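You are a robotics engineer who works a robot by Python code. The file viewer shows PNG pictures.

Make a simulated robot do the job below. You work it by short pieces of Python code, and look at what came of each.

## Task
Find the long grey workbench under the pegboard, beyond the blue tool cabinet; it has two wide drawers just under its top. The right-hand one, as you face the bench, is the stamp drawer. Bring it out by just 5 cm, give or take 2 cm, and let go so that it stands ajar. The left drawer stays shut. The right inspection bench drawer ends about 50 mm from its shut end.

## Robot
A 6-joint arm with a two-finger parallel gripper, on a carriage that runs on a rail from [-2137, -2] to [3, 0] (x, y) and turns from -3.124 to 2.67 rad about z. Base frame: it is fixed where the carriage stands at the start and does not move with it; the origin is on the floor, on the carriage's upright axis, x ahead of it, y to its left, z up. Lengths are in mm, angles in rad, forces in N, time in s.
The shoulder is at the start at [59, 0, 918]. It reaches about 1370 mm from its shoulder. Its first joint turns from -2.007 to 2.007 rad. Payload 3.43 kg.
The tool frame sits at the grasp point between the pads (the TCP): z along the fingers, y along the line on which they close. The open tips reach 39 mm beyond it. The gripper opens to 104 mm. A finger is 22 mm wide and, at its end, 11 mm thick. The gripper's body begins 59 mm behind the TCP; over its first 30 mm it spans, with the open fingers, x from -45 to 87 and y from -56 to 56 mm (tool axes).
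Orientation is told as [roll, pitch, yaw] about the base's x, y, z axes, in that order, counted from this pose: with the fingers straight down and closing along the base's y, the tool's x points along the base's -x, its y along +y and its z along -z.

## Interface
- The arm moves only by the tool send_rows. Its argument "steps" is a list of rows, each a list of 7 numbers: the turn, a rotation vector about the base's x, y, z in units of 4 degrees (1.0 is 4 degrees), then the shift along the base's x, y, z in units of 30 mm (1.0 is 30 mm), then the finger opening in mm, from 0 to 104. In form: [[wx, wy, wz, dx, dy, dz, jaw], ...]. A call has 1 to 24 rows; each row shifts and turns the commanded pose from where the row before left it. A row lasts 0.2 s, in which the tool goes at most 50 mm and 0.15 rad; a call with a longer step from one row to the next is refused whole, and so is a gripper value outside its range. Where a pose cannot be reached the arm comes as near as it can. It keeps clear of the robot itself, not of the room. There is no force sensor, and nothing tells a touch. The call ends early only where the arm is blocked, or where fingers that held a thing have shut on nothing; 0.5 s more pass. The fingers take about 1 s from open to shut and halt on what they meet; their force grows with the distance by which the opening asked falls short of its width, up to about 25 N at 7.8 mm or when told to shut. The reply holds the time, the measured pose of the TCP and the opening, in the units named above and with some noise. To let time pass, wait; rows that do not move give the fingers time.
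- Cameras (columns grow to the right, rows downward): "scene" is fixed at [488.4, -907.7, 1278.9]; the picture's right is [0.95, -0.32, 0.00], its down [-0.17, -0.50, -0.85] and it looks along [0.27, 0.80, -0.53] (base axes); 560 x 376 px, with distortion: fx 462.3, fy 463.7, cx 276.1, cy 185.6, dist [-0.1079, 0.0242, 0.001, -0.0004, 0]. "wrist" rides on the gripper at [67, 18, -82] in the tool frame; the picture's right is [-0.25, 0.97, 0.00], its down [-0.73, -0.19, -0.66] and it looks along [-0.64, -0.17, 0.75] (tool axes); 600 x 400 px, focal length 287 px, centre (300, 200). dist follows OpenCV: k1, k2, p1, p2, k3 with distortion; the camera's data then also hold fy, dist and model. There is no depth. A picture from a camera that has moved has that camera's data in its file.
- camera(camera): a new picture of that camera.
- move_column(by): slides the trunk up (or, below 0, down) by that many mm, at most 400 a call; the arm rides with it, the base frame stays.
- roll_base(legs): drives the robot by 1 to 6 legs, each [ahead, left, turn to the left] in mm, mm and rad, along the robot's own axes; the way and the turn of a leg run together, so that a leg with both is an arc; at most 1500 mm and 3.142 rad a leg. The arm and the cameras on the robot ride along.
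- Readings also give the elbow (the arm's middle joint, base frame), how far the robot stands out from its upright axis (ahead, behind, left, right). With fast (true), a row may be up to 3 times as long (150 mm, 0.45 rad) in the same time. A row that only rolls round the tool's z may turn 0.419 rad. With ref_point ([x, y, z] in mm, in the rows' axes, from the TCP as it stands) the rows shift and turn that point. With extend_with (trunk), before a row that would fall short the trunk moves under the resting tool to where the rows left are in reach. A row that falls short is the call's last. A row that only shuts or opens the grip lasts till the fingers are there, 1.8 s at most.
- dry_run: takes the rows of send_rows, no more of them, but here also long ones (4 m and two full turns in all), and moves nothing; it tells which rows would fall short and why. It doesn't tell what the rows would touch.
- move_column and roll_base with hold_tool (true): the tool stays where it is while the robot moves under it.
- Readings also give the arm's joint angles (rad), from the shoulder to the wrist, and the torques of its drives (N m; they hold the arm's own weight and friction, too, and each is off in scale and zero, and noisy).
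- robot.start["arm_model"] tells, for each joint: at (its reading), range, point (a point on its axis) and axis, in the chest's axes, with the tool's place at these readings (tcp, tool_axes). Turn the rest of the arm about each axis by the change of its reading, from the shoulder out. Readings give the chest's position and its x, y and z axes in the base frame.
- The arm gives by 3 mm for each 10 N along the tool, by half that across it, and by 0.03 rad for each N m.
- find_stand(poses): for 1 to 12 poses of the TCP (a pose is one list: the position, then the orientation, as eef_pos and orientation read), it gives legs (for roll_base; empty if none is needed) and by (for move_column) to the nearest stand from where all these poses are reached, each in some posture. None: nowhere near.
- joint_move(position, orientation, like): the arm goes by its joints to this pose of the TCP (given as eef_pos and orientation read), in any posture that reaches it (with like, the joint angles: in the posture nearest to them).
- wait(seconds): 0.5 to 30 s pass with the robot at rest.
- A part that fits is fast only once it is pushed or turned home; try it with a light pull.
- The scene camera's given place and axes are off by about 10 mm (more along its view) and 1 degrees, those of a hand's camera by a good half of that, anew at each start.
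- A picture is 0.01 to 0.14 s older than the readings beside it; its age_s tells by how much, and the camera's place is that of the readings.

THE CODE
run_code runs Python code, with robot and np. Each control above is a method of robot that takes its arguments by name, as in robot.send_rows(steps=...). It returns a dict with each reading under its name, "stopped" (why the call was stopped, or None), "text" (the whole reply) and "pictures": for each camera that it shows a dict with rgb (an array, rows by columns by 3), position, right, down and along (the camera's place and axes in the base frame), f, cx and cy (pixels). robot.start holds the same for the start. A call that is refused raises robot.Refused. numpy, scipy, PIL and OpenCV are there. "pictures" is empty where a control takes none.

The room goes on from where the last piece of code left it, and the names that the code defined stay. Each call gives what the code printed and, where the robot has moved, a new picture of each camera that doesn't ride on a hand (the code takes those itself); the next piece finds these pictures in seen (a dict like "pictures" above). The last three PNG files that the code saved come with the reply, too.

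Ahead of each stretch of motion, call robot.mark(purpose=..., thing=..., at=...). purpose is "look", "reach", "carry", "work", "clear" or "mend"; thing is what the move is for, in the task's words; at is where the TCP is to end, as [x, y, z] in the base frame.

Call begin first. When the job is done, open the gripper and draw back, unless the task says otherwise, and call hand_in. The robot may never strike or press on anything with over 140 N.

Request:
begin()

```text
The code runs in /workdir/runs/start0.
time_s: 0.0
eef_pos: [682.0, -276.1, 1001.9]
orientation: [0.001, -0.001, 0.0]
opening: 103.9
joint angles: [0.419, 0.438, 0.0, 1.957, 0.0, 0.747, -0.419]
joint torques: [0.81, -44.85, 3.65, -16.02, -0.16, -0.24, -0.31]
elbow: [365.2, -136.2, 1524.4]
trunk travel left (down, up): [-533.0, 457.0]
robot x, y, heading: [-0.8, 2.4, 0.001]
stands out: [756.0, 2366.0, 388.0, 343.0]
chest position: [-0.3, -0.5, 916.0]
chest axes: [[1.0, 0.0, 0.0], [0.0, 1.0, 0.0], [0.0, 0.0, 1.0]]
at 0 s; pictures: scene
```

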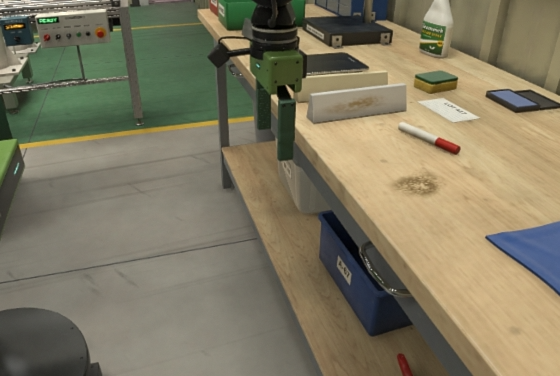

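```python
import pprint
from PIL import Image
s=robot.start
for k,v in s.items():
    if k!='pictures': print(k, v)
for k,v in s['pictures'].items():
    print(k,{a:b for a,b in v.items() if a!='rgb'})
def save(p,name,sc=2):
    im=Image.fromarray(p['rgb']); im=im.resize((im.width*sc,im.height*sc),Image.LANCZOS); im.save(name)
r=robot.camera(camera='wrist')
w0=r['pictures']['wrist']; print({a:b for a,b in w0.items() if a!='rgb'})
save(w0,'w0.png'); s0=s['pictures']['scene']; save(s0,'s0.png',3)
```

```text
stopped None
text time_s: 0.0
eef_pos: [682.0, -276.1, 1001.9]
orientation: [0.001, -0.001, 0.0]
opening: 103.9
joint angles: [0.419, 0.438, 0.0, 1.957, 0.0, 0.747, -0.419]
joint torques: [0.81, -44.85, 3.65, -16.02, -0.16, -0.24, -0.31]
elbow: [365.2, -136.2, 1524.4]
trunk travel left (down, up): [-533.0, 457.0]
robot x, y, heading: [-0.8, 2.4, 0.001]
stands out: [756.0, 2366.0, 388.0, 343.0]
chest position: [-0.3, -0.5, 916.0]
chest axes: [[1.0, 0.0, 0.0], [0.0, 1.0, 0.0], [0.0, 0.0, 1.0]]
time_s 0.0
eef_pos [682.0, -276.1, 1001.9]
orientation [0.001, -0.001, 0.0]
opening 103.9
joint angles [0.419, 0.438, 0.0, 1.957, 0.0, 0.747, -0.419]
joint torques [0.81, -44.85, 3.65, -16.02, -0.16, -0.24, -0.31]
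elbow [365.2, -136.2, 1524.4]
trunk travel left (down, up) [-533.0, 457.0]
robot x, y, heading [-0.8, 2.4, 0.001]
stands out [756.0, 2366.0, 388.0, 343.0]
chest position [-0.3, -0.5, 916.0]
chest axes [[1.0, 0.0, 0.0], [0.0, 1.0, 0.0], [0.0, 0.0, 1.0]]
arm_model {'at': [0.41818, 0.4386, 0.0, 1.95582, -0.00017, 0.747, -0.41818], 'range': [[-1.95477, 1.95477], [-0.31416, 2.70526], [0.0, 0.0], [0.03491, 2.56563], [-2.86234, 2.86234], [-2.00713, 2.00713], [-3.00197, 3.00197]], 'point': [[60.0, 0.0, -100.0], [60.0, 0.0, 0.0], [140.3, -35.7, 187.4], [366.2, -136.1, 605.0], [488.7, -190.5, 528.5], [683.0, -276.8, 299.0], [683.0, -276.8, 229.0]], 'axis': [[0.0, 0.0, -1.0], [0.4061, 0.9138, 0.0], [0.0, 0.0, 0.0], [0.4061, 0.9138, 0.0], [0.6209, -0.2759, -0.7337], [0.406, 0.9139, -0.0001], [0.0, -0.0001, -1.0]], 'slides': [False, False, False, False, False, False, False], 'tcp': [683.0, -276.8, 84.5], 'tool_axes': [[-1.0, -0.0001, 0.0], [-0.0001, 1.0, -0.0001], [0.0, -0.0001, -1.0]]}
scene {'position': array([ 488.4, -907.7, 1278.9]), 'right': array([ 0.948 , -0.3182,  0.    ]), 'down': array([-0.1681, -0.5008, -0.8491]), 'along': array([ 0.2701,  0.8049, -0.5283]), 'f': 462.3, 'cx': 276.1, 'cy': 185.6, 'fy': 463.7, 'dist': array([-0.1079,  0.0242,  0.001 , -0.0004,  0.    ]), 'model': 'radial', 'age_s': 0.021}
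wrist {'position': array([ 614. , -258. , 1084.9]), 'right': array([2.517e-01, 9.678e-01, 4.000e-04]), 'down': array([ 0.7291, -0.1899,  0.6576]), 'along': array([ 0.6364, -0.1653, -0.7534]), 'f': 287.3, 'cx': 300.0, 'cy': 200.0, 'age_s': 0.029}
{'position': array([ 614. , -258. , 1084.9]), 'right': array([2.517e-01, 9.678e-01, 4.000e-04]), 'down': array([ 0.7291, -0.1899,  0.6576]), 'along': array([ 0.6364, -0.1653, -0.7534]), 'f': 287.3, 'cx': 300.0, 'cy': 200.0, 'age_s': 0.029}
at 0 s; pictures: w0.png, s0.png
```

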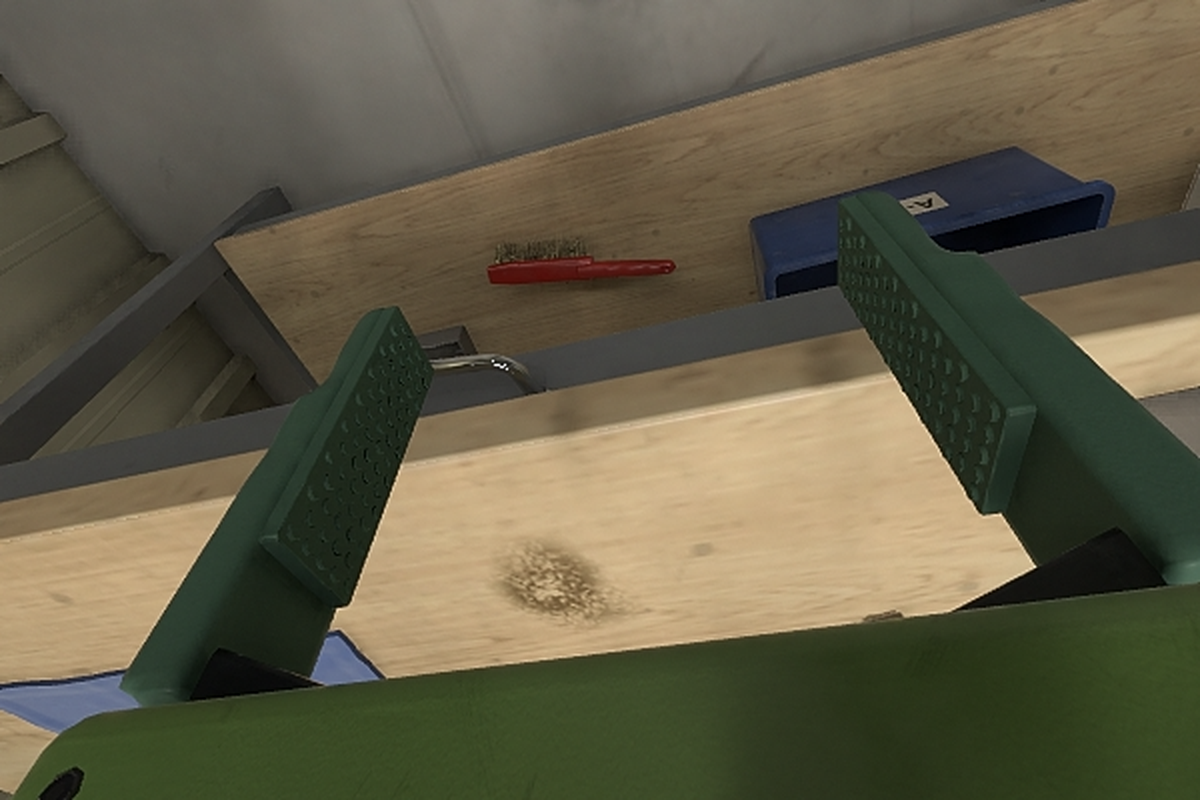

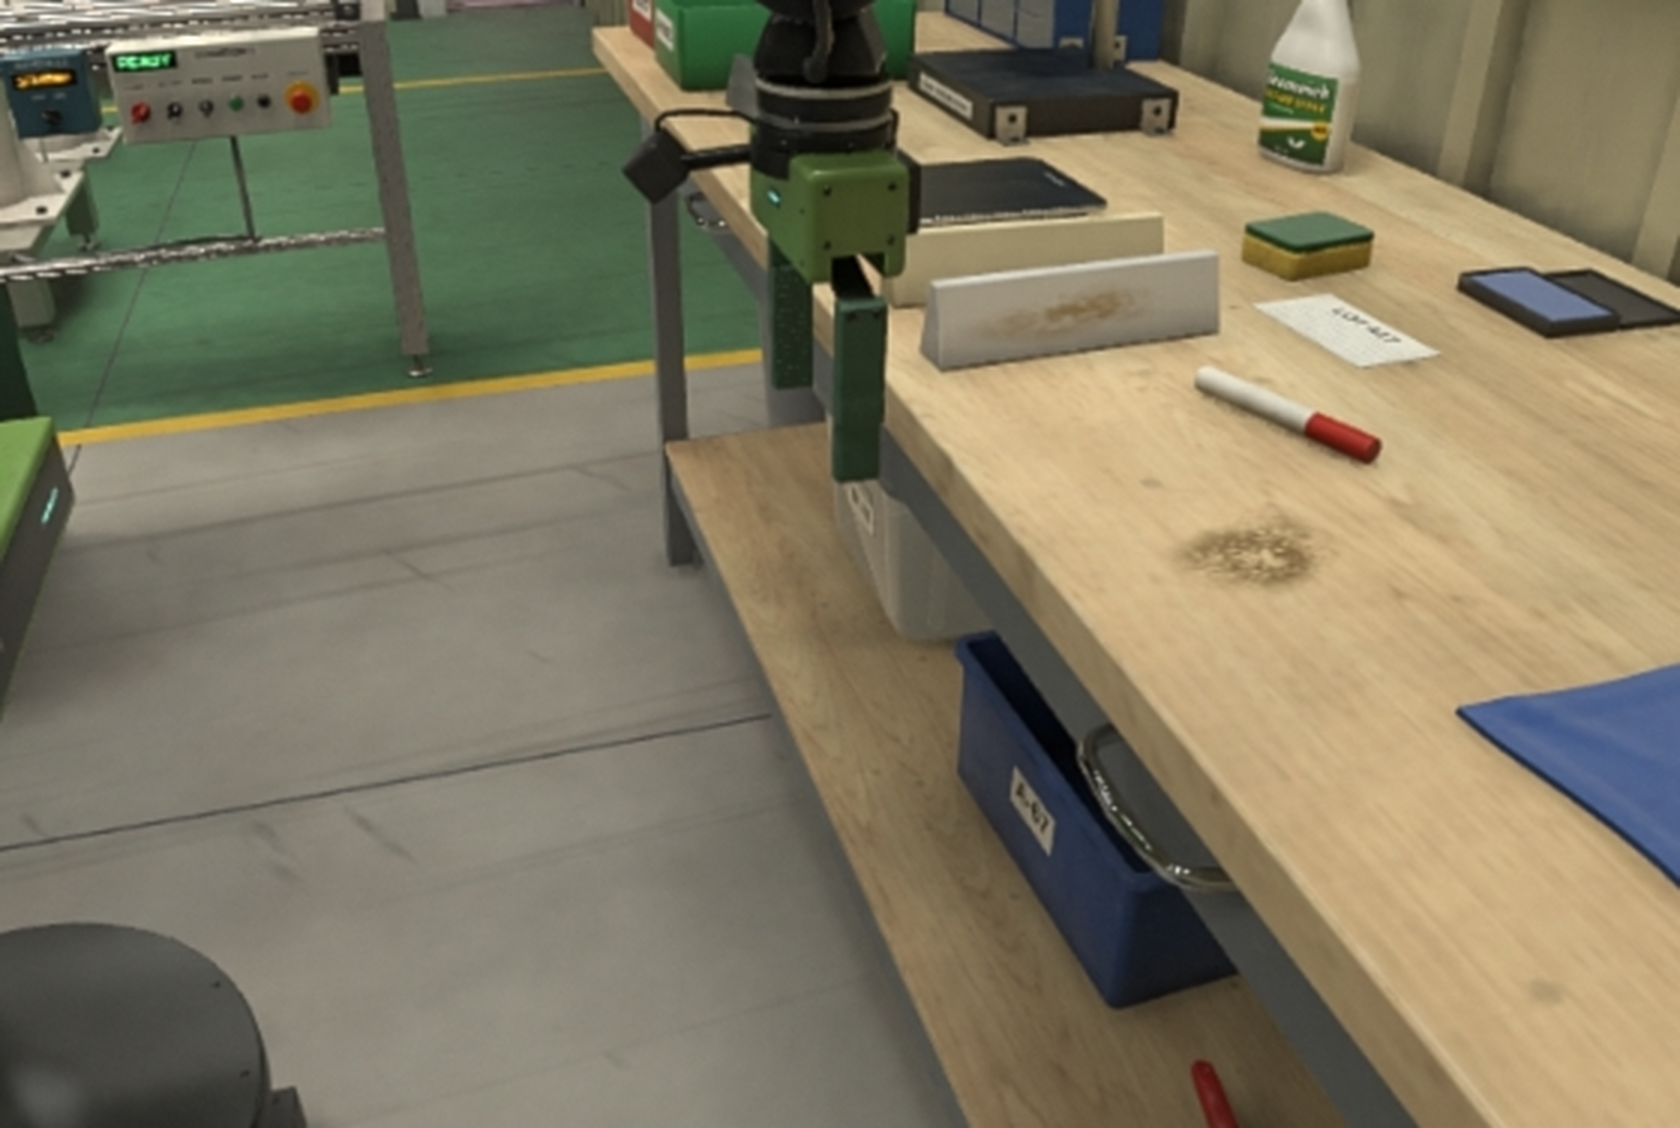

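```python
import cv2
def ray(p,u,v):
    if 'dist' in p:
        K=np.array([[p['f'],0,p['cx']],[0,p['fy'],p['cy']],[0,0,1]])
        x,y=cv2.undistortPoints(np.array([[[u,v]]],float),K,np.array(p['dist']))[0,0]
    else: x,y=(u-p['cx'])/p['f'],(v-p['cy'])/p['f']
    d=x*np.array(p['right'])+y*np.array(p['down'])+np.array(p['along'])
    return np.array(p['position'],float),d/np.linalg.norm(d)
def proj(p,X):
    X=np.atleast_2d(X)-p['position']; c=np.stack([X@p['right'],X@p['down'],X@p['along']],1)
    if 'dist' in p:
        K=np.array([[p['f'],0,p['cx']],[0,p['fy'],p['cy']],[0,0,1]])
        return cv2.projectPoints(c,np.zeros(3),np.zeros(3),K,np.array(p['dist']))[0][:,0]
    return c[:,:2]/c[:,2:]*p['f']+[p['cx'],p['cy']]
def tri(*rs):
    A=0;b=0
    for o,d in rs:
        M=np.eye(3)-np.outer(d,d);A=A+M;b=b+M@o
    X=np.linalg.solve(A,b)
    return X.round(1),[round(float(np.linalg.norm(np.cross(X-o,d))),1) for o,d in rs]
def hit(r,ax,val):
    o,d=r; return (o+d*(val-o[ax])/d[ax]).round(1)
for n,a,b in [('stain',(550,583),(1255,550)),('cloth',(338,631),(1458,713)),('spot',(702,549),(1150,483)),('spot2',(62,598),(1545,990)),('brush tip',(676,266),(1200,1063)),('bin bottom far',(1017,147),(960,772)),('label',(922,203),(1032,808))]:
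    print(n,tri(ray(w0,a[0]/2,a[1]/2),ray(s0,b[0]/3,b[1]/3)))
def crop(p,box,name,sc):
    im=Image.fromarray(p['rgb']).crop(box); im.resize((im.width*sc,im.height*sc),Image.BICUBIC).save(name)
crop(s0,(330,210,450,330),'a.png',8); crop(w0,(180,140,320,230),'b.png',8); crop(s0,(190,10,290,110),'c.png',8)
```

```text
stain (array([ 918.7, -370.8,  885. ]), [3.5, 3.5])
cloth (array([ 930.3, -527.2,  887.7]), [6.4, 6.4])
spot (array([ 910. , -273.6,  879.8]), [5.7, 5.7])
spot2 (array([ 849.1, -675.2,  887.8]), [5.5, 5.5])
brush tip (array([1071.4, -251.5,  240.6]), [6.9, 6.9])
bin bottom far (array([1075.9,  317.3,  118.5]), [0.3, 0.3])
label (array([1083.9,  136.8,  210.7]), [1.1, 1.1])
at 0 s; pictures: a.png, b.png, c.png
```

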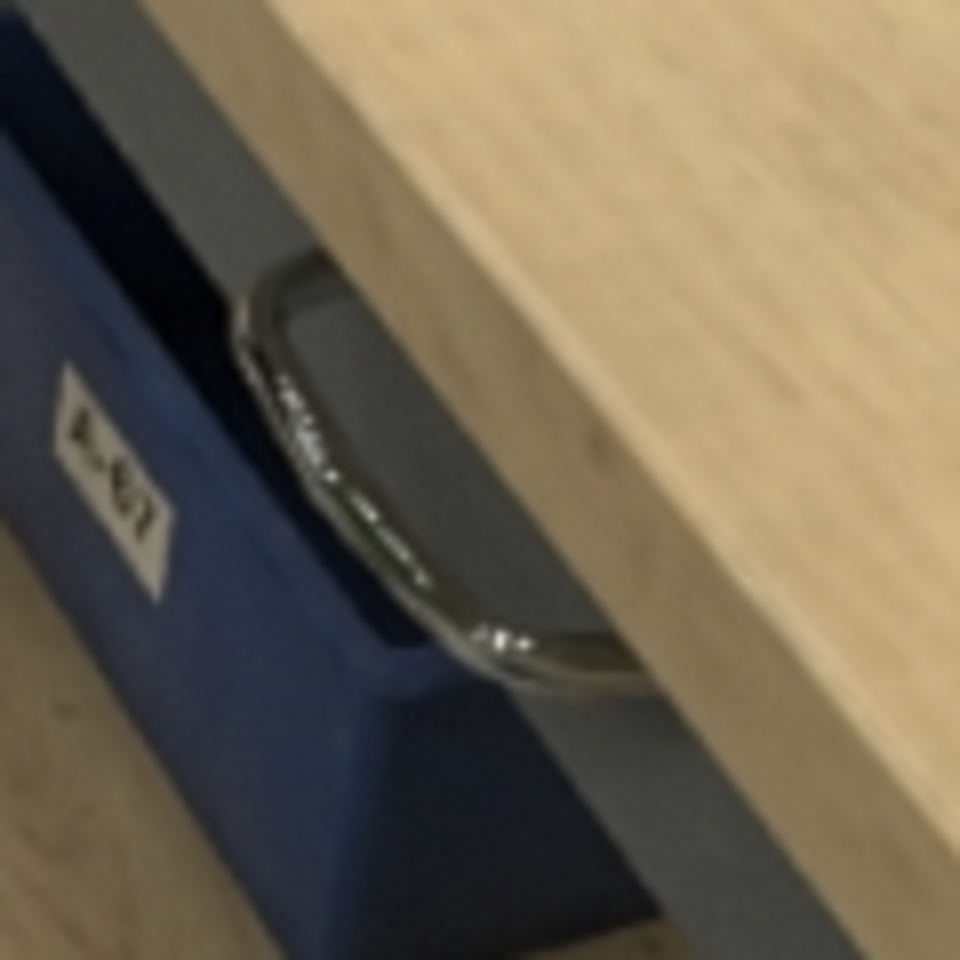

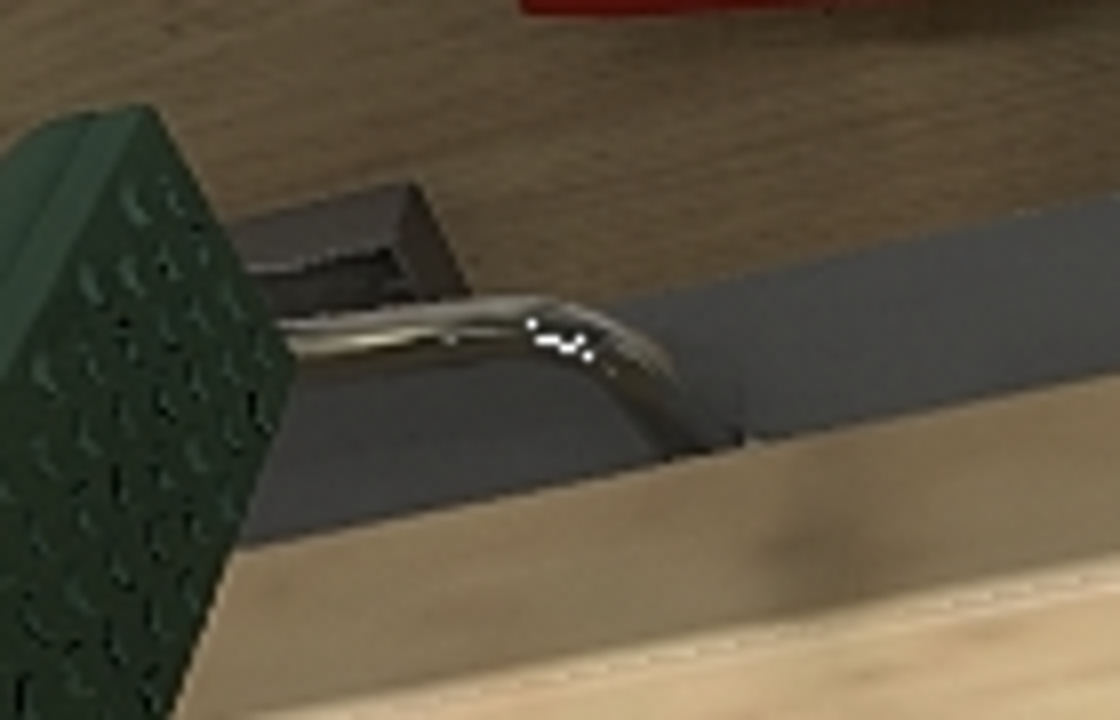

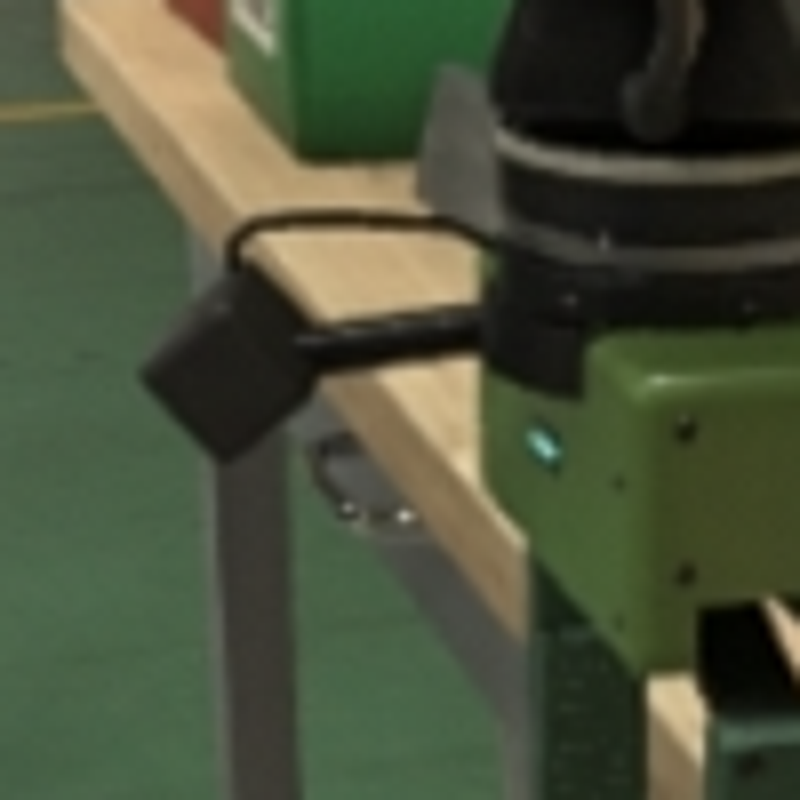

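```python
print('edge wrist')
for a in [(0,541),(420,465),(600,429),(880,374),(1200,311)]:
    print(hit(ray(w0,a[0]/2,a[1]/2),2,885))
print('edge scene')
for a in [(330+270/8,210),(450,210+850/8),(190+65/8,10+5/8),(300,133)]:
    print(hit(ray(s0,*a),2,885))
print('lower edge')
for a in [(180+240/8,140+550/8),(180+1120/8,140+372/8)]:
    print([hit(ray(w0,*a),0,x) for x in (800,810)])
for a in [(330+135/8,210),(330+870/8,330)]:
    print([hit(ray(s0,*a),0,x) for x in (800,810)])
print('handle corner',tri(ray(w0,180+560/8,140+330/8),ray(s0,330+258/8,210+320/8)))
print('handle leg',tri(ray(w0,180+690/8,140+450/8),ray(s0,330+335/8,210+265/8)))
for z in (800,815,830):
    print(z)
    for a in [(335,265),(258,320),(320,460),(400,560),(500,650),(640,665)]:
        print('  s',hit(ray(s0,330+a[0]/8,210+a[1]/8),2,z))
    for a in [(690,450),(560,330),(420,330),(290,345)]:
        print('  w',hit(ray(w0,180+a[0]/8,140+a[1]/8),2,z))
    print('far',hit(ray(s0,190+335/8,10+495/8),2,z))
print(proj(s0,[[682,-276-52-5,1001.9-39],[682,-276+52+5,1001.9-39]])*3)
```

```text
edge wrist
[ 800.4 -670.5  885. ]
[ 802.4 -402.2  885. ]
[ 800.9 -306.5  885. ]
[ 799.4 -177.6  885. ]
[797.9 -53.5 885. ]
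edge scene
[ 792.  -414.3  885. ]
[ 787.4 -633.6  885. ]
[ 824.3 1149.2  885. ]
[ 797.  -136.5  885. ]
lower edge
[array([ 800. , -410.2,  849.6]), array([ 810. , -418.3,  836.9])]
[array([ 800. , -284.7,  849.5]), array([ 810. , -286.2,  836.8])]
[array([ 800. , -348.8,  839.9]), array([ 810. , -330.9,  825.8])]
[array([ 800. , -611.4,  832.9]), array([ 810. , -601.9,  818.6])]
handle corner (array([ 821.3, -381.7,  776.8]), [2.9, 2.9])
handle leg (array([ 848.6, -368.8,  776.9]), [5.4, 5.4])
800
  s [ 825.7 -397.2  800. ]
  s [ 802.5 -407.7  800. ]
  s [ 794.5 -449.   800. ]
  s [ 795.6 -478.5  800. ]
  s [ 801.3 -505.3  800. ]
  s [ 823.4 -517.2  800. ]
  w [ 837.3 -361.4  800. ]
  w [ 809. -373.  800.]
  w [ 803.5 -394.   800. ]
  w [ 801.1 -414.9  800. ]
far [819.8 535.6 800. ]
815
  s [ 815.2 -413.2  815. ]
  s [ 792.7 -423.4  815. ]
  s [ 784.9 -463.4  815. ]
  s [ 785.9 -492.   815. ]
  s [ 791.5 -517.9  815. ]
  s [ 812.9 -529.4  815. ]
  w [ 825.6 -355.9  815. ]
  w [ 798.7 -366.9  815. ]
  w [ 793.5 -386.9  815. ]
  w [ 791.2 -406.6  815. ]
far [809.4 490.4 815. ]
830
  s [ 804.6 -429.2  830. ]
  s [ 782.9 -439.   830. ]
  s [ 775.3 -477.8  830. ]
  s [ 776.3 -505.4  830. ]
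  s [ 781.7 -530.5  830. ]
  s [ 802.4 -541.7  830. ]
  w [ 813.8 -350.5  830. ]
  w [ 788.4 -360.9  830. ]
  w [ 783.5 -379.7  830. ]
  w [ 781.4 -398.4  830. ]
far [799.  445.2 830. ]
[[829.64488002 450.71706617]
 [764.60791847 361.09638207]]
at 0 s; pictures: none, as the robot has not moved
```

```python
from scipy.spatial.transform import Rotation as Rot
from scipy.optimize import least_squares
am=s['arm_model']; R0=np.diag([-1.,1,-1])
def fk(q,chest=np.array(s['chest position']),allp=False):
    R=np.eye(3);t=np.zeros(3);pts=[]
    for i in range(7):
        a=np.array(am['axis'][i]);p=np.array(am['point'][i]); pts.append(R@p+t+chest)
        if np.linalg.norm(a)<.5: continue
        Ri=Rot.from_rotvec(a/np.linalg.norm(a)*(q[i]-am['at'][i])).as_matrix()
        t=t+R@(p-Ri@p);R=R@Ri
    P=R@np.array(am['tcp'])+t+chest;T=R@np.array(am['tool_axes']).T
    return (P,T,pts) if allp else (P,T)
def ori2R(o): return Rot.from_euler('xyz',o).as_matrix()@R0
def R2ori(T): return Rot.from_matrix(T@R0.T).as_euler('xyz')
def ik(P,T,q0):
    def f(x):
        q=np.insert(x,2,0);p,t=fk(q);return np.r_[(p-P)/300,Rot.from_matrix(t@T.T).as_rotvec()]
    r=least_squares(f,np.delete(q0,2));return np.insert(r.x,2,0),r.cost
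q0=np.array(s['joint angles'])
TA=np.array([[0,1,0],[0,0,1],[1,0,0]],float).T
TB=np.array([[0,-1,0],[0,0,-1],[1,0,0]],float).T
Pp=np.array([690,-440,790.])
for n,T in (('A',TA),('B',TB)):
    print(n,R2ori(T))
    for g in ([.7,.5,0,2.3,.7,-1.3,0],[.7,.5,0,2.3,-.7,-1.3,0],[.7,.5,0,2.3,2.4,1.3,0],[.7,.5,0,2.3,-2.4,1.3,0]):
        q,c=ik(Pp,T,np.array(g));print(q.round(2),round(c,6))
    rv=Rot.from_matrix(T@R0.T).as_rotvec()
    row=list(np.degrees(rv)/4)+list((Pp-s['eef_pos'])/30)+[50]
    print(robot.dry_run(steps=[row])['text'])
```

```text
A [ 1.57079633  0.         -1.57079633]
[ 0.81  1.    0.    2.24 -0.82 -1.64  1.5 ] 0.0
[ 0.81  1.    0.    2.24 -0.82 -1.64  1.5 ] 0.0
[ 0.81  1.    0.    2.24  2.33  1.64 -1.64] 0.0
[ 0.81  1.    0.    2.24 -3.96  1.64 -1.64] 0.0
would fall short: row 1 (row 1: the arm would meet the robot's body; short by 266.0 mm and 2.077 rad; no clear posture reaches the last pose from here; with extend_with the robot looks for a place from which the rows are in reach)
B [-1.57079633  0.          1.57079633]
[ 0.81  1.    0.    2.24 -0.82 -1.64 -1.64] 0.0
[ 0.81  1.    0.    2.24 -0.82 -1.64 -1.64] 0.0
[0.81 1.   0.   2.24 2.33 1.64 1.5 ] 0.0
[ 0.81  1.    0.    2.24 -3.96  1.64  1.5 ] 0.0
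would fall short: row 1 (row 1: the arm would meet the robot's body; short by 239.0 mm and 1.868 rad; no clear posture reaches the last pose from here; with extend_with the robot looks for a place from which the rows are in reach)
at 0 s; pictures: scene
```

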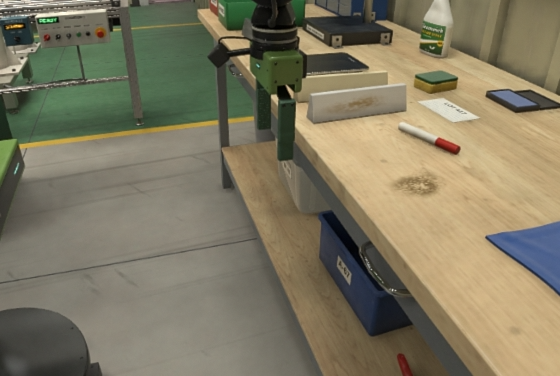

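```python
for n,T in (('A',TA),('B',TB)):
    o=list(R2ori(T))
    for xs in ([690,760,810],[650,690,760,810],[720,810],[810]):
        print(n,xs,robot.find_stand(poses=[[x,-440,790]+o for x in xs])['text'])
```

```text
A [690, 760, 810] legs: [[0.0, 0.0, -0.524]]
by: 0.0
A [650, 690, 760, 810] legs: [[0.0, 0.0, -0.524]]
by: 0.0
A [720, 810] legs: [[-76.0, -0.1, 0.0], [0.0, 0.0, -0.262]]
by: 0.0
A [810] legs: [[0.0, 0.0, -0.262]]
by: 0.0
B [690, 760, 810] legs: [[0.0, 0.0, -0.524]]
by: 0.0
B [650, 690, 760, 810] legs: [[0.0, 0.0, -0.524]]
by: 0.0
B [720, 810] legs: [[-76.0, -0.1, 0.0], [0.0, 0.0, -0.262]]
by: 0.0
B [810] legs: [[0.0, 0.0, -0.262]]
by: 0.0
at 0 s; pictures: scene
```

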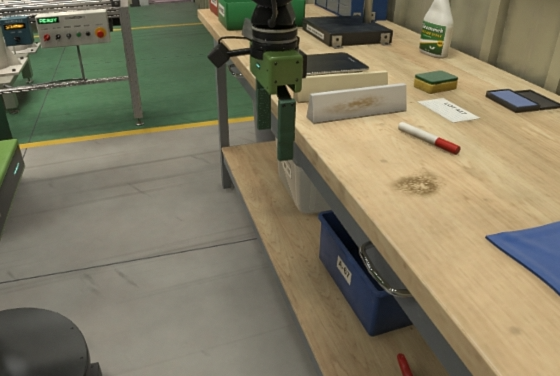

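```python
def dr(P,T,P0=np.array(s['eef_pos']),T0=R0):
    rv=Rot.from_matrix(T@T0.T).as_rotvec()
    return robot.dry_run(steps=[list(np.degrees(rv)/4)+list((np.array(P)-P0)/30)+[50]])['text']
for n,T in (('A',TA),('B',TB)):
  for d,h,a in [(0,0,-.524),(200,0,0),(400,0,0),(0,200,0),(0,350,0),(200,200,0),(150,0,-.4)]:
    Rz=Rot.from_euler('z',-a).as_matrix()
    P=Rz@(Pp+[d,0,h]);q,c=ik(P,Rz@T,np.array([.7,.5,0,2.3,-.7,-1.3,0]))
    print(n,d,h,a,q.round(2),dr(P,Rz@T))
```

```text
A 0 0 -0.524 [ 0.24  1.    0.    2.28 -0.77 -1.67  1.48] would fall short: row 1 (row 1: the arm would meet the robot's body; short by 327.0 mm and 1.71 rad; another posture of the arm reaches the last pose; with extend_with the robot looks for a place from which the rows are in reach)
A 200 0 0 [ 0.62  1.03  0.    1.9  -0.63 -1.4   1.69] would fall short: row 1 (row 1: the arm would meet the robot's body; short by 336.0 mm and 2.077 rad; no clear posture reaches the last pose from here; with extend_with the robot looks for a place from which the rows are in reach)
A 400 0 0 [ 0.49  1.15  0.    1.45 -0.56 -1.09  1.85] would fall short: row 1 (row 1: the arm would meet the robot's body; short by 482.0 mm and 2.059 rad; no clear posture reaches the last pose from here; it does with the tool turned by [0.0, -0.367, -0.367] rad about the base axes; with extend_with the robot looks for a place from which the rows are in reach)
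A 0 200 0 [ 0.81  0.67  0.    2.26 -0.82 -1.43  1.73] would fall short: row 1 (row 1: the arm would meet the robot's body; short by 163.0 mm and 2.077 rad; no clear posture reaches the last pose from here; with extend_with the robot looks for a place from which the rows are in reach)
A 0 350 0 [ 0.81  0.45  0.    2.18 -0.88 -1.23  1.96] would fall short: row 1 (row 1: the arm would meet the robot's body; short by 213.0 mm and 2.077 rad; no clear posture reaches the last pose from here; with extend_with the robot looks for a place from which the rows are in reach)
A 200 200 0 [ 0.62  0.76  0.    1.92 -0.67 -1.2   1.85] would fall short: row 1 (row 1: the arm would meet the robot's body; short by 263.0 mm and 2.077 rad; no clear posture reaches the last pose from here; with extend_with the robot looks for a place from which the rows are in reach)
A 150 0 -0.4 [ 0.23  1.01  0.    2.02 -0.63 -1.48  1.64] would fall short: row 1 (row 1: the arm would meet the robot's body; short by 361.0 mm and 1.728 rad; another posture of the arm reaches the last pose; with extend_with the robot looks for a place from which the rows are in reach)
B 0 0 -0.524 [ 0.24  1.    0.    2.28 -0.77 -1.67 -1.66] every row is in reach
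B 200 0 0 [ 0.62  1.03  0.    1.9  -0.63 -1.4  -1.45] would fall short: row 1 (row 1: the arm can't take that pose from this posture; short by 231.0 mm and 1.431 rad; no clear posture reaches the last pose from here; with extend_with the robot looks for a place from which the rows are in reach)
B 400 0 0 [ 0.49  1.15  0.    1.45 -0.56 -1.09 -1.29] would fall short: row 1 (row 1: joint 4 at its end (1 is at the shoulder); short by 256.0 mm and 1.1 rad; no clear posture reaches the last pose from here; it does with the tool turned by [0.0, -0.367, -0.367] rad about the base axes; with extend_with the robot looks for a place from which the rows are in reach)
B 0 200 0 [ 0.81  0.67  0.    2.26 -0.82 -1.43 -1.42] would fall short: row 1 (row 1: the arm would meet the robot's body; short by 147.0 mm and 1.868 rad; no clear posture reaches the last pose from here; with extend_with the robot looks for a place from which the rows are in reach)
B 0 350 0 [ 0.81  0.45  0.    2.18 -0.88 -1.23 -1.18] would fall short: row 1 (row 1: the arm would meet the robot's body; short by 192.0 mm and 1.868 rad; no clear posture reaches the last pose from here; with extend_with the robot looks for a place from which the rows are in reach)
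B 200 200 0 [ 0.62  0.76  0.    1.92 -0.67 -1.2  -1.29] would fall short: row 1 (row 1: the arm would meet the robot's body; short by 176.0 mm and 1.396 rad; no clear posture reaches the last pose from here; with extend_with the robot looks for a place from which the rows are in reach)
B 150 0 -0.4 [ 0.23  1.01  0.    2.02 -0.63 -1.48 -1.51] would fall short: row 1 (row 1: the arm can't take that pose from this posture; short by 283.0 mm and 1.693 rad; another posture of the arm reaches the last pose; with extend_with the robot looks for a place from which the rows are in reach)
at 0 s; pictures: scene
```

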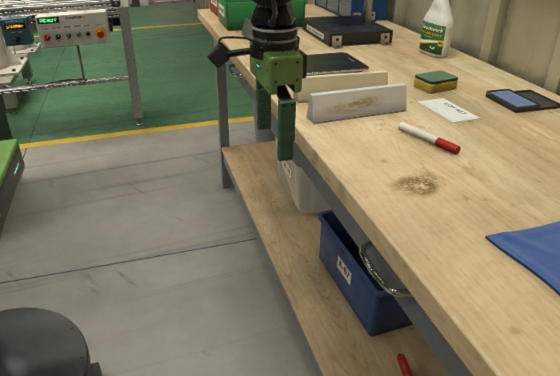

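```python
a=-0.47
Rz=Rot.from_euler('z',a).as_matrix()
qB,c=ik(Rz.T@Pp,Rz.T@TB,np.array([.3,1,0,2.3,-.7,-1.6,-1.6]));print(qB.round(2))
for t in np.linspace(0,1,9):
    P,T,pts=fk(q0+(qB-q0)*t,allp=True);print((Rz@(P+39*T[:,2])).round(),(Rz@pts[5]).round(),(Rz@pts[3]).round())
for x in (660,690,810): print(x,dr(Rz.T@[x,-450,790],Rz.T@TB))
```

```text
[ 0.3   1.    0.    2.28 -0.78 -1.66 -1.66]
[ 482. -556.  961.] [ 482. -556. 1215.] [ 264. -287. 1521.]
[ 517. -599.  906.] [ 494. -555. 1154.] [ 294. -316. 1496.]
[ 558. -625.  860.] [ 501. -548. 1095.] [ 324. -343. 1469.]
[ 604. -632.  823.] [ 505. -538. 1037.] [ 353. -367. 1438.]
[ 651. -619.  796.] [ 506. -524.  981.] [ 382. -388. 1406.]
[ 691. -588.  779.] [ 503. -507.  929.] [ 410. -408. 1370.]
[ 720. -542.  772.] [ 497. -487.  879.] [ 436. -424. 1333.]
[ 733. -490.  776.] [ 488. -464.  833.] [ 462. -438. 1293.]
[ 729. -440.  790.] [ 476. -440.  790.] [ 485. -450. 1252.]
660 every row is in reach
690 every row is in reach
810 would fall short: row 1 (row 1: the arm can't take that pose from this posture; short by 293.0 mm and 1.728 rad; another posture of the arm reaches the last pose; with extend_with the robot looks for a place from which the rows are in reach)
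at 0 s; pictures: scene
```

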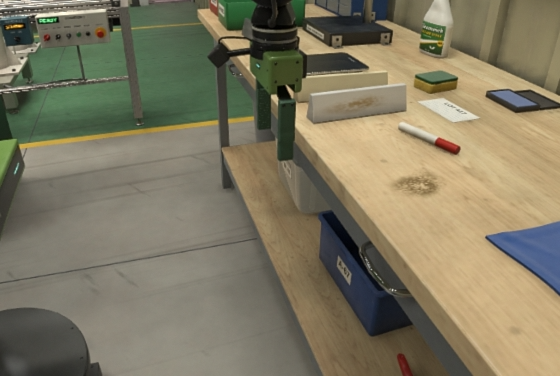

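```python
Pp=np.array([690,-440,788.])
robot.mark(purpose='reach',thing='right drawer handle',at=[800,-440,788])
r=robot.roll_base(legs=[[0,0,-0.47]]);print(r['text'])
if not r['stopped']:
    r=robot.joint_move(position=list(Pp),orientation=list(R2ori(TB)),like=list(qB));print(r['text'])
    w1=robot.camera(camera='wrist')['pictures']['wrist'];save(w1,'w1.png');print({a:b for a,b in w1.items() if a!='rgb'})
```

```text
time_s: 1.6
eef_pos: [484.9, -553.6, 1002.2]
orientation: [0.004, -0.001, -0.465]
opening: 103.9
joint angles: [0.419, 0.438, 0.0, 1.957, 0.003, 0.747, -0.422]
joint torques: [-2.18, -45.56, 4.04, -15.17, -0.17, -0.46, -0.29]
elbow: [266.3, -286.0, 1520.4]
trunk travel left (down, up): [-533.0, 457.0]
robot x, y, heading: [-2.3, -0.8, -0.467]
stands out: [755.0, 2173.0, 388.0, 1186.0]
chest position: [-0.4, -0.6, 916.0]
chest axes: [[0.8934, -0.4493, 0.0001], [0.4493, 0.8934, 0.0003], [-0.0002, -0.0002, 1.0]]
time_s: 7.3
eef_pos: [690.7, -439.2, 788.2]
orientation: [-1.573, -0.001, 1.572]
opening: 103.9
joint angles: [0.309, 1.004, 0.0, 2.272, -0.78, -1.669, -1.665]
joint torques: [1.28, -60.79, 4.23, 0.41, -0.23, -2.03, -0.32]
elbow: [487.5, -450.7, 1251.7]
trunk travel left (down, up): [-533.0, 457.0]
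robot x, y, heading: [-2.3, -0.8, -0.467]
stands out: [855.0, 2174.0, 388.0, 1185.0]
chest position: [-0.3, -0.4, 916.0]
chest axes: [[0.8935, -0.4491, 0.0001], [0.4491, 0.8935, 0.0], [0.0, 0.0, 1.0]]
{'position': array([ 606.1, -506.6,  770.7]), 'right': array([ 0.001 ,  0.2526, -0.9676]), 'down': array([-0.6587,  0.7282,  0.1893]), 'along': array([0.7525, 0.6372, 0.1671]), 'f': 287.3, 'cx': 300.0, 'cy': 200.0, 'age_s': 0.019}
at 7 s; pictures: scene, w1.png
```

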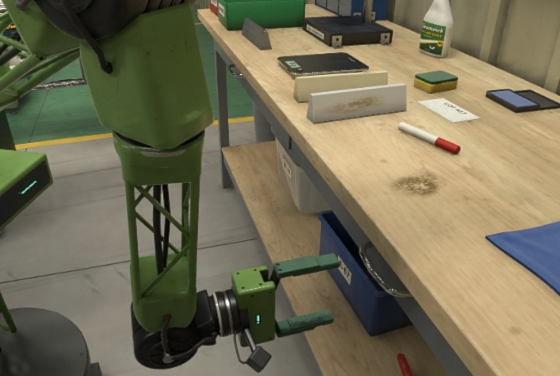

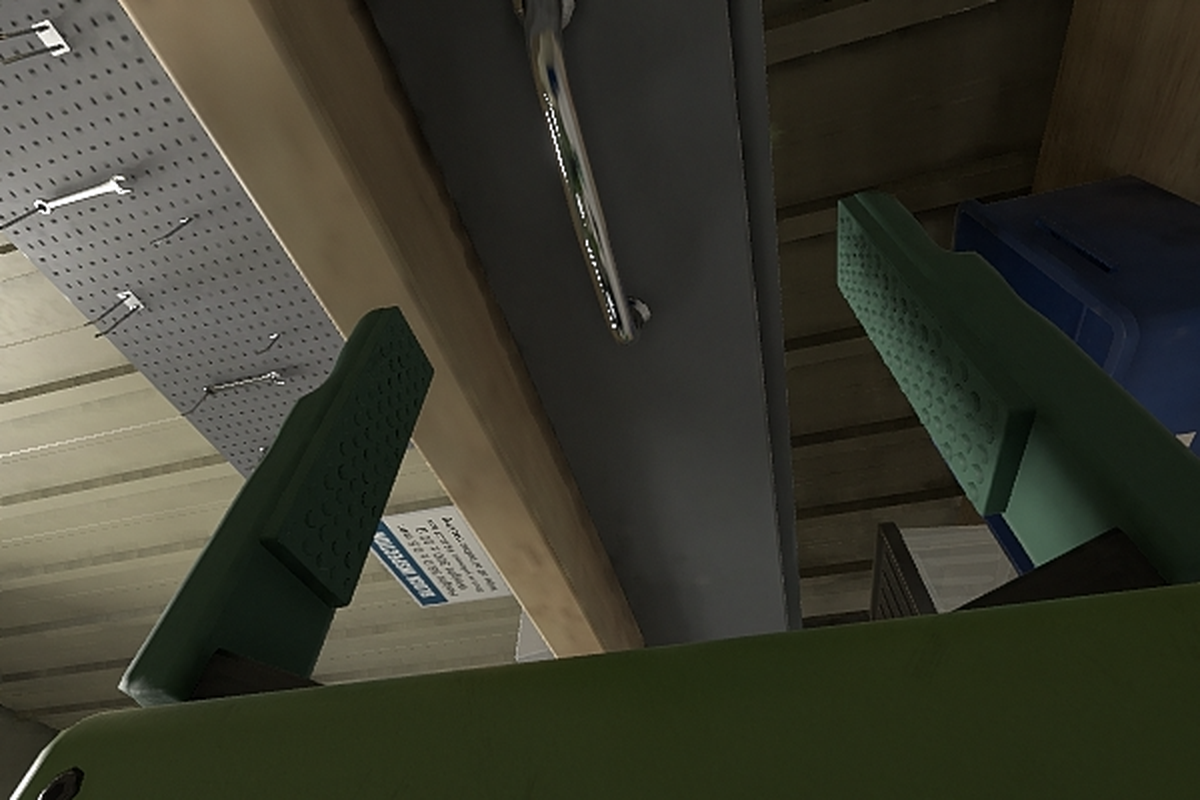

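```python
s1=seen['scene']
for a in [(541,25),(548,65),(565,140),(585,210),(605,275),(623,330)]:
    print(a,hit(ray(w1,a[0]/2,a[1]/2),0,808),hit(ray(w1,a[0]/2,a[1]/2),0,818))
for a in [(543,5),(633,312),(727,0),(785,620),(370,0),(642,640)]:
    print('front',a,hit(ray(w1,a[0]/2,a[1]/2),0,845))
for a in [(115,0),(340,335),(555,655),(252,0),(605,650)]:
    print('edge',a,hit(ray(w1,a[0]/2,a[1]/2),0,800))
print('corner',tri(ray(w0,180+560/8,140+330/8),ray(w1,620/2,322/2)))
print('foot',tri(ray(w0,180+700/8,140+470/8),ray(w1,633/2,312/2)))
crop(s1,(220,210,450,376),'a.png',5); crop(w1,(230,0,400,190),'b.png',5)
```

```text
(541, 25) [ 808.  -483.4  795.1] [ 818.  -482.2  796.3]
(548, 65) [ 808.  -472.9  796.3] [ 818.  -471.2  797.6]
(565, 140) [ 808.  -450.4  797.7] [ 818.  -447.6  799. ]
(585, 210) [ 808.  -425.5  797.7] [ 818.  -421.5  799. ]
(605, 275) [ 808.  -398.2  797.2] [ 818.  -392.8  798.5]
(623, 330) [ 808.  -371.2  796.2] [ 818.  -364.5  797.5]
front (543, 5) [ 845.  -484.5  797.1]
front (633, 312) [ 845.  -355.4  793.8]
front (727, 0) [ 845.  -469.9  735.5]
front (785, 620) [845.  -30.7 736.4]
front (370, 0) [ 845.  -500.8  854.1]
front (642, 640) [845.  -26.3 858.5]
edge (115, 0) [ 800.  -519.9  907.2]
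edge (340, 335) [ 800.  -403.3  907.6]
edge (555, 655) [ 800.  -110.2  908.5]
edge (252, 0) [ 800.  -510.2  870.2]
edge (605, 650) [ 800.  -108.6  871. ]
corner (array([ 810.8, -373.9,  797. ]), [0.3, 0.3])
foot (array([ 842.8, -359.9,  795.3]), [3.2, 3.2])
at 7 s; pictures: a.png, b.png
```

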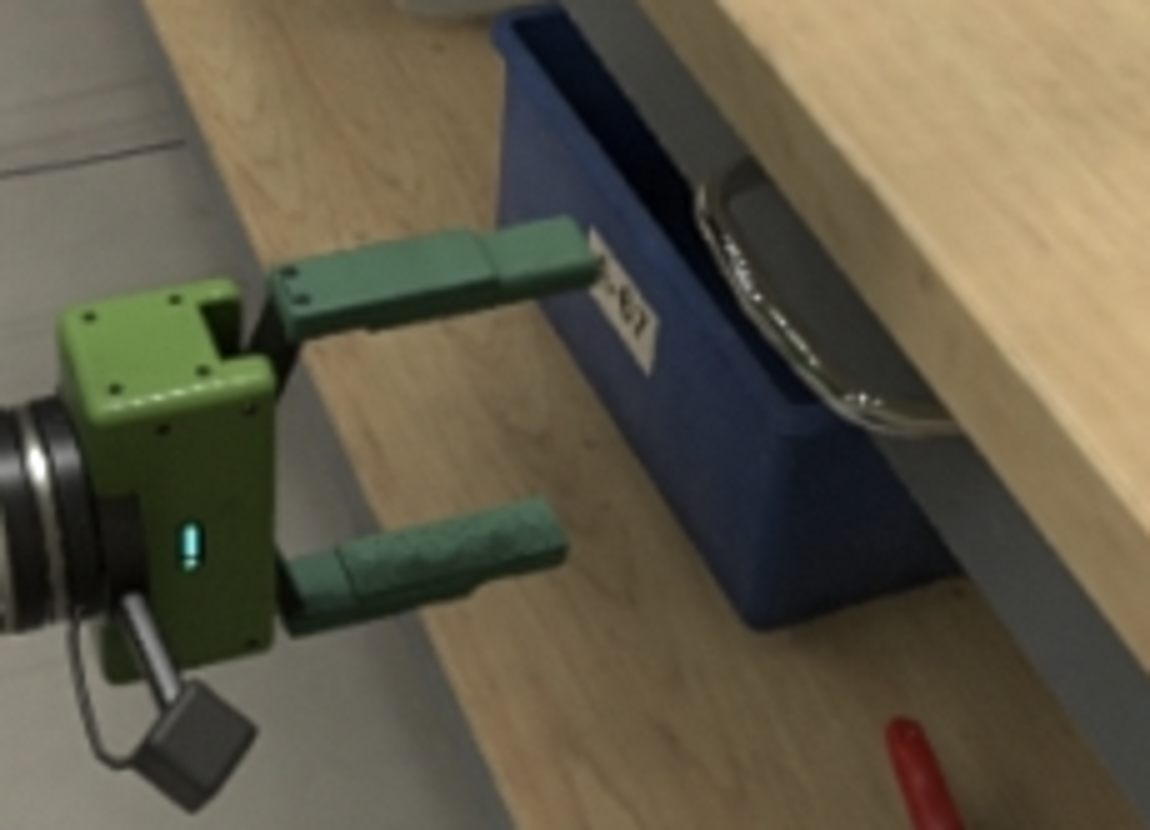

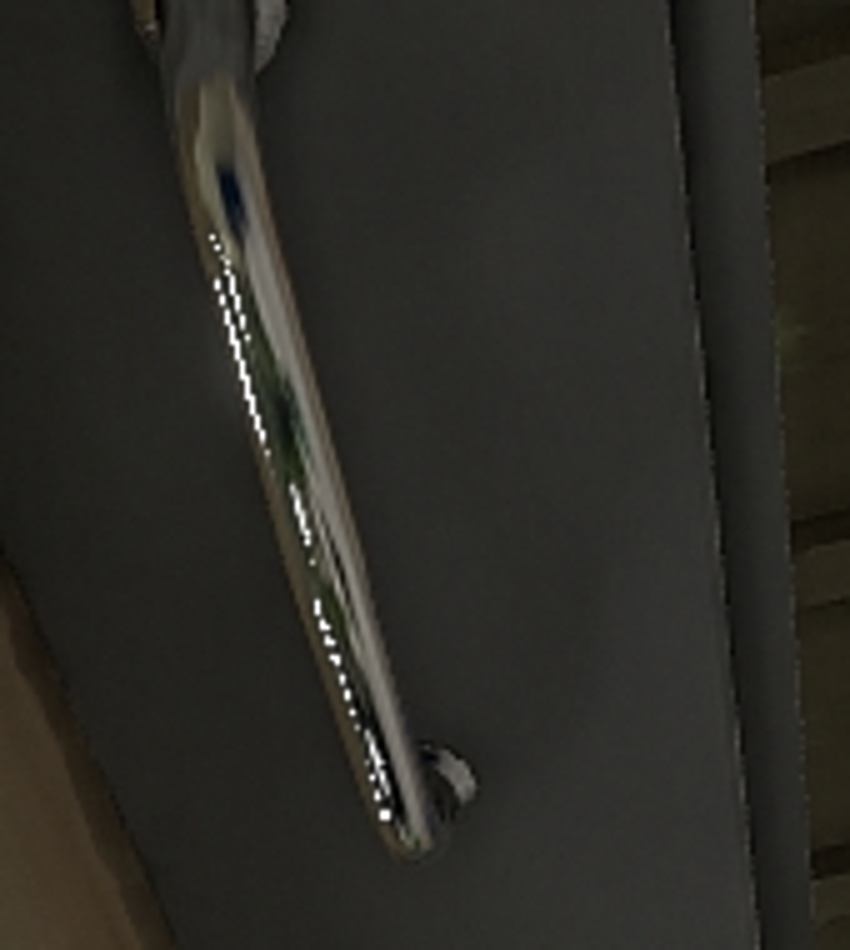

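```python
P1=np.array(r['eef_pos']);T1=ori2R(r['orientation'])
tips=np.array([[11,-52,39],[-11,-52,39],[11,52,39],[-11,52,39]])@T1.T+P1
print(proj(w1,tips)*2,'obs (398,307),(434,368),(838,200),(838,285)')
print((proj(s1,tips)-[220,210])*5,'obs ~(600,275),(-),(567,540),(541,497)')
def line2(pa,A,pb,B):
    ns=[];ds=[]
    for p,L in((pa,A),(pb,B)):
        o,d1=ray(p,*L[0]);_,d2=ray(p,*L[1]);n=np.cross(d1,d2);n/=np.linalg.norm(n);ns.append(n);ds.append(n@o)
    return [np.linalg.solve(np.array(ns+[[0,1,0]]),ds+[y]).round(1) for y in(-500,-420,-100)]
print('top edge',line2(w0,[(0,270.5),(600,155.5)],w1,[(57.5,0),(277.5,327.5)]))
print('low edge',line2(w0,[(210,140+550/8),(320,140+372/8)],w1,[(126,0),(302.5,325)]))
print('front bottom',line2(w0,[(180+625/8,140+303/8),(320,140+195/8)],w1,[(363.5,0),(392.5,310)]))
for a in [(690,450),(560,330),(420,330),(290,345)]:
    print('  w',hit(ray(w0,180+a[0]/8,140+a[1]/8),2,796))
```

```text
[[383.43402797 289.11794632]
 [423.65074671 358.83073387]
 [822.2164183  181.65663405]
 [822.72176732 271.0229754 ]] obs (398,307),(434,368),(838,200),(838,285)
[[568.04262168 234.92531597]
 [537.15170355 188.6402768 ]
 [545.4140454  487.86910057]
 [517.58050071 439.63050708]] obs ~(600,275),(-),(567,540),(541,497)
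top edge [array([ 787.4, -500. ,  898.4]), array([ 787. , -420. ,  898.4]), array([ 785.7, -100. ,  898.4])]
low edge [array([ 788.4, -500. ,  864.3]), array([ 788.3, -420. ,  864.4]), array([ 787.8, -100. ,  864.8])]
front bottom [array([ 851.3, -500. ,  734.5]), array([ 850.9, -420. ,  734.7]), array([ 849. , -100. ,  735.6])]
  w [ 840.5 -362.8  796. ]
  w [ 811.7 -374.6  796. ]
  w [ 806.1 -396.   796. ]
  w [ 803.7 -417.1  796. ]
at 7 s; pictures: none, as the robot has not moved
```

```python
cmd=Pp.copy()
def go(P,jaws,w=None):
    global cmd
    n=len(jaws); w=np.ones(n) if w is None else np.array(w,float); w=w/w.sum()
    d=(np.array(P,float)-cmd)/30
    r=robot.send_rows(steps=[[0,0,0]+[float(x) for x in d*k]+[j] for k,j in zip(w,jaws)]);cmd=np.array(P,float)
    print(r['stopped'],{k:r[k] for k in('time_s','eef_pos','orientation','opening','joint torques')});return r
r=go([750,-424,799],[80,58,40,40],[1,1.5,1.5,1])
w2=robot.camera(camera='wrist')['pictures']['wrist'];save(w2,'w2.png')
s2=robot.camera(camera='scene')['pictures']['scene'];crop(s2,(220,190,450,356),'a.png',5)
```

```text
None {'time_s': 8.5, 'eef_pos': [750.7, -424.6, 797.8], 'orientation': [-1.575, 0.0, 1.576], 'opening': 40.1, 'joint torques': [0.52, -63.44, 3.93, -0.94, -0.16, -2.06, -0.35]}
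at 8 s; pictures: scene, w2.png, a.png
```

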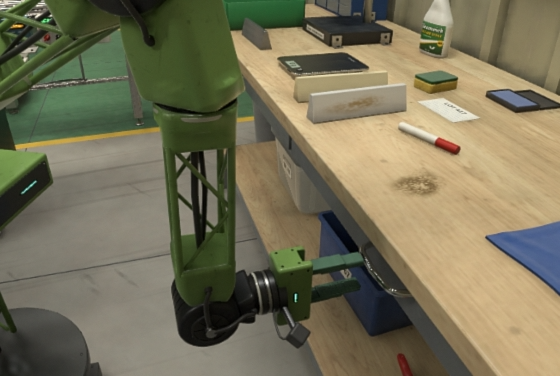

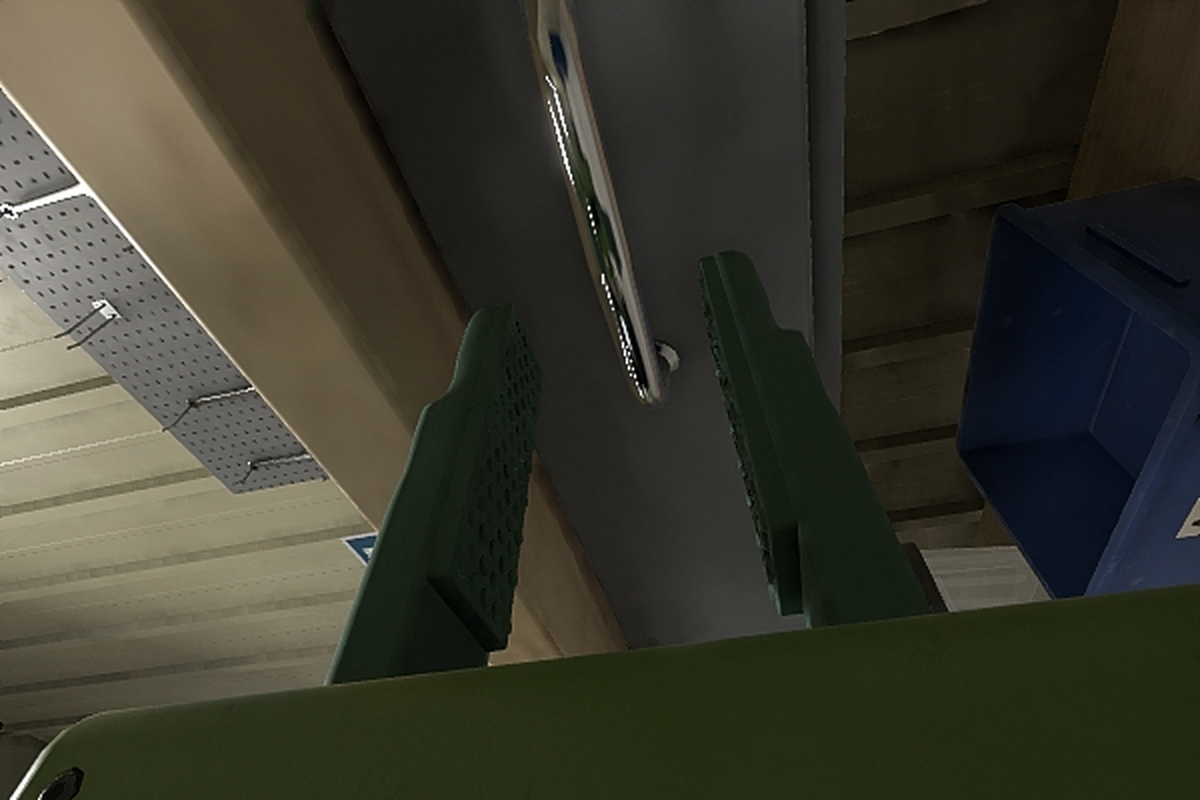

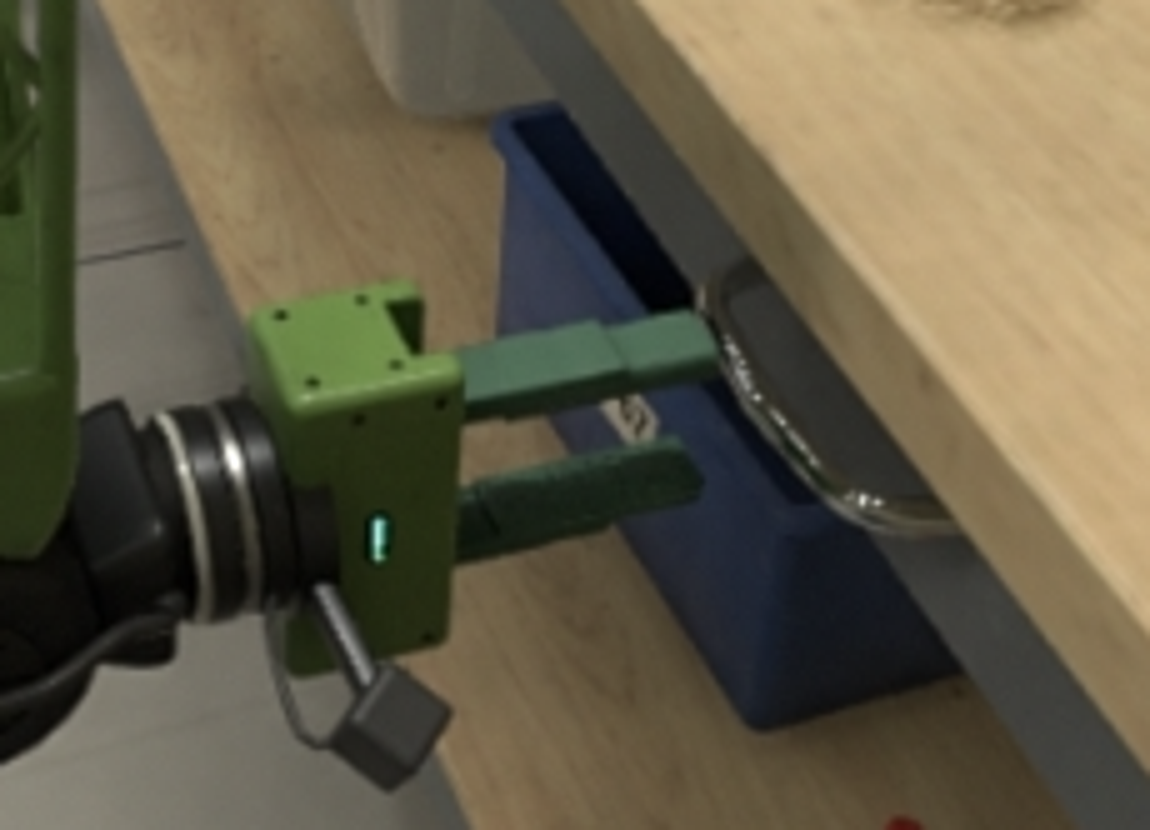

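```python
P2=np.array(r['eef_pos']);T2=ori2R(r['orientation'])
for e in (39,30,25,20):
    tips=np.array([[11,-20,e],[-11,-20,e],[11,20,e],[-11,20,e]])@T2.T+P2
    print(e,(proj(w2,tips)*2+[14,15]).round().tolist(),((proj(s2,tips)-[220,190])*5+[24,52]).round().tolist())
print('obs w (511,304),(542,372),(699,259); s (724,372),-,(704,480),(677,437)')
print('foot',tri(ray(w1,633/2,312/2),ray(w2,661/2,358/2)),tri(ray(w1,650/2,314/2),ray(w2,679/2,359/2)))
print('end',tri(ray(w1,625/2,344/2),ray(w2,652/2,407/2)))
for a in [(720,300),(755,400),(790,445),(860,505),(950,515)]:
    print(hit(ray(s2,220+(a[0]-24)/5,190+(a[1]-52)/5),2,799))
for a in [(565,100),(595,200),(622,300)]: print(hit(ray(w2,(a[0]-14)/2,(a[1]-15)/2),0,804))
```

```text
39 [[521.0, 272.0], [551.0, 348.0], [690.0, 230.0], [705.0, 314.0]] [[745.0, 371.0], [712.0, 328.0], [733.0, 468.0], [701.0, 424.0]]
30 [[516.0, 291.0], [548.0, 368.0], [695.0, 248.0], [710.0, 334.0]] [[719.0, 377.0], [687.0, 334.0], [707.0, 475.0], [676.0, 430.0]]
25 [[513.0, 302.0], [546.0, 381.0], [697.0, 259.0], [713.0, 346.0]] [[705.0, 381.0], [672.0, 337.0], [693.0, 478.0], [662.0, 434.0]]
20 [[510.0, 314.0], [544.0, 394.0], [700.0, 270.0], [716.0, 358.0]] [[690.0, 384.0], [658.0, 341.0], [679.0, 482.0], [648.0, 437.0]]
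obs w (511,304),(542,372),(699,259); s (724,372),-,(704,480),(677,437)
foot (array([ 836.9, -360.8,  792.3]), [0.8, 0.8]) (array([ 846.7, -351.3,  785.8]), [0.4, 0.4])
end (array([ 807.6, -364.3,  796.6]), [0.4, 0.4])
[ 810.8 -381.   799. ]
[ 798.2 -429.7  799. ]
[ 798.6 -451.9  799. ]
[ 805.8 -482.4  799. ]
[ 829.1 -495.1  799. ]
[ 804.  -464.4  798.8]
[ 804.  -442.1  798.5]
[ 804.  -414.2  798.8]
at 8 s; pictures: none, as the robot has not moved
```

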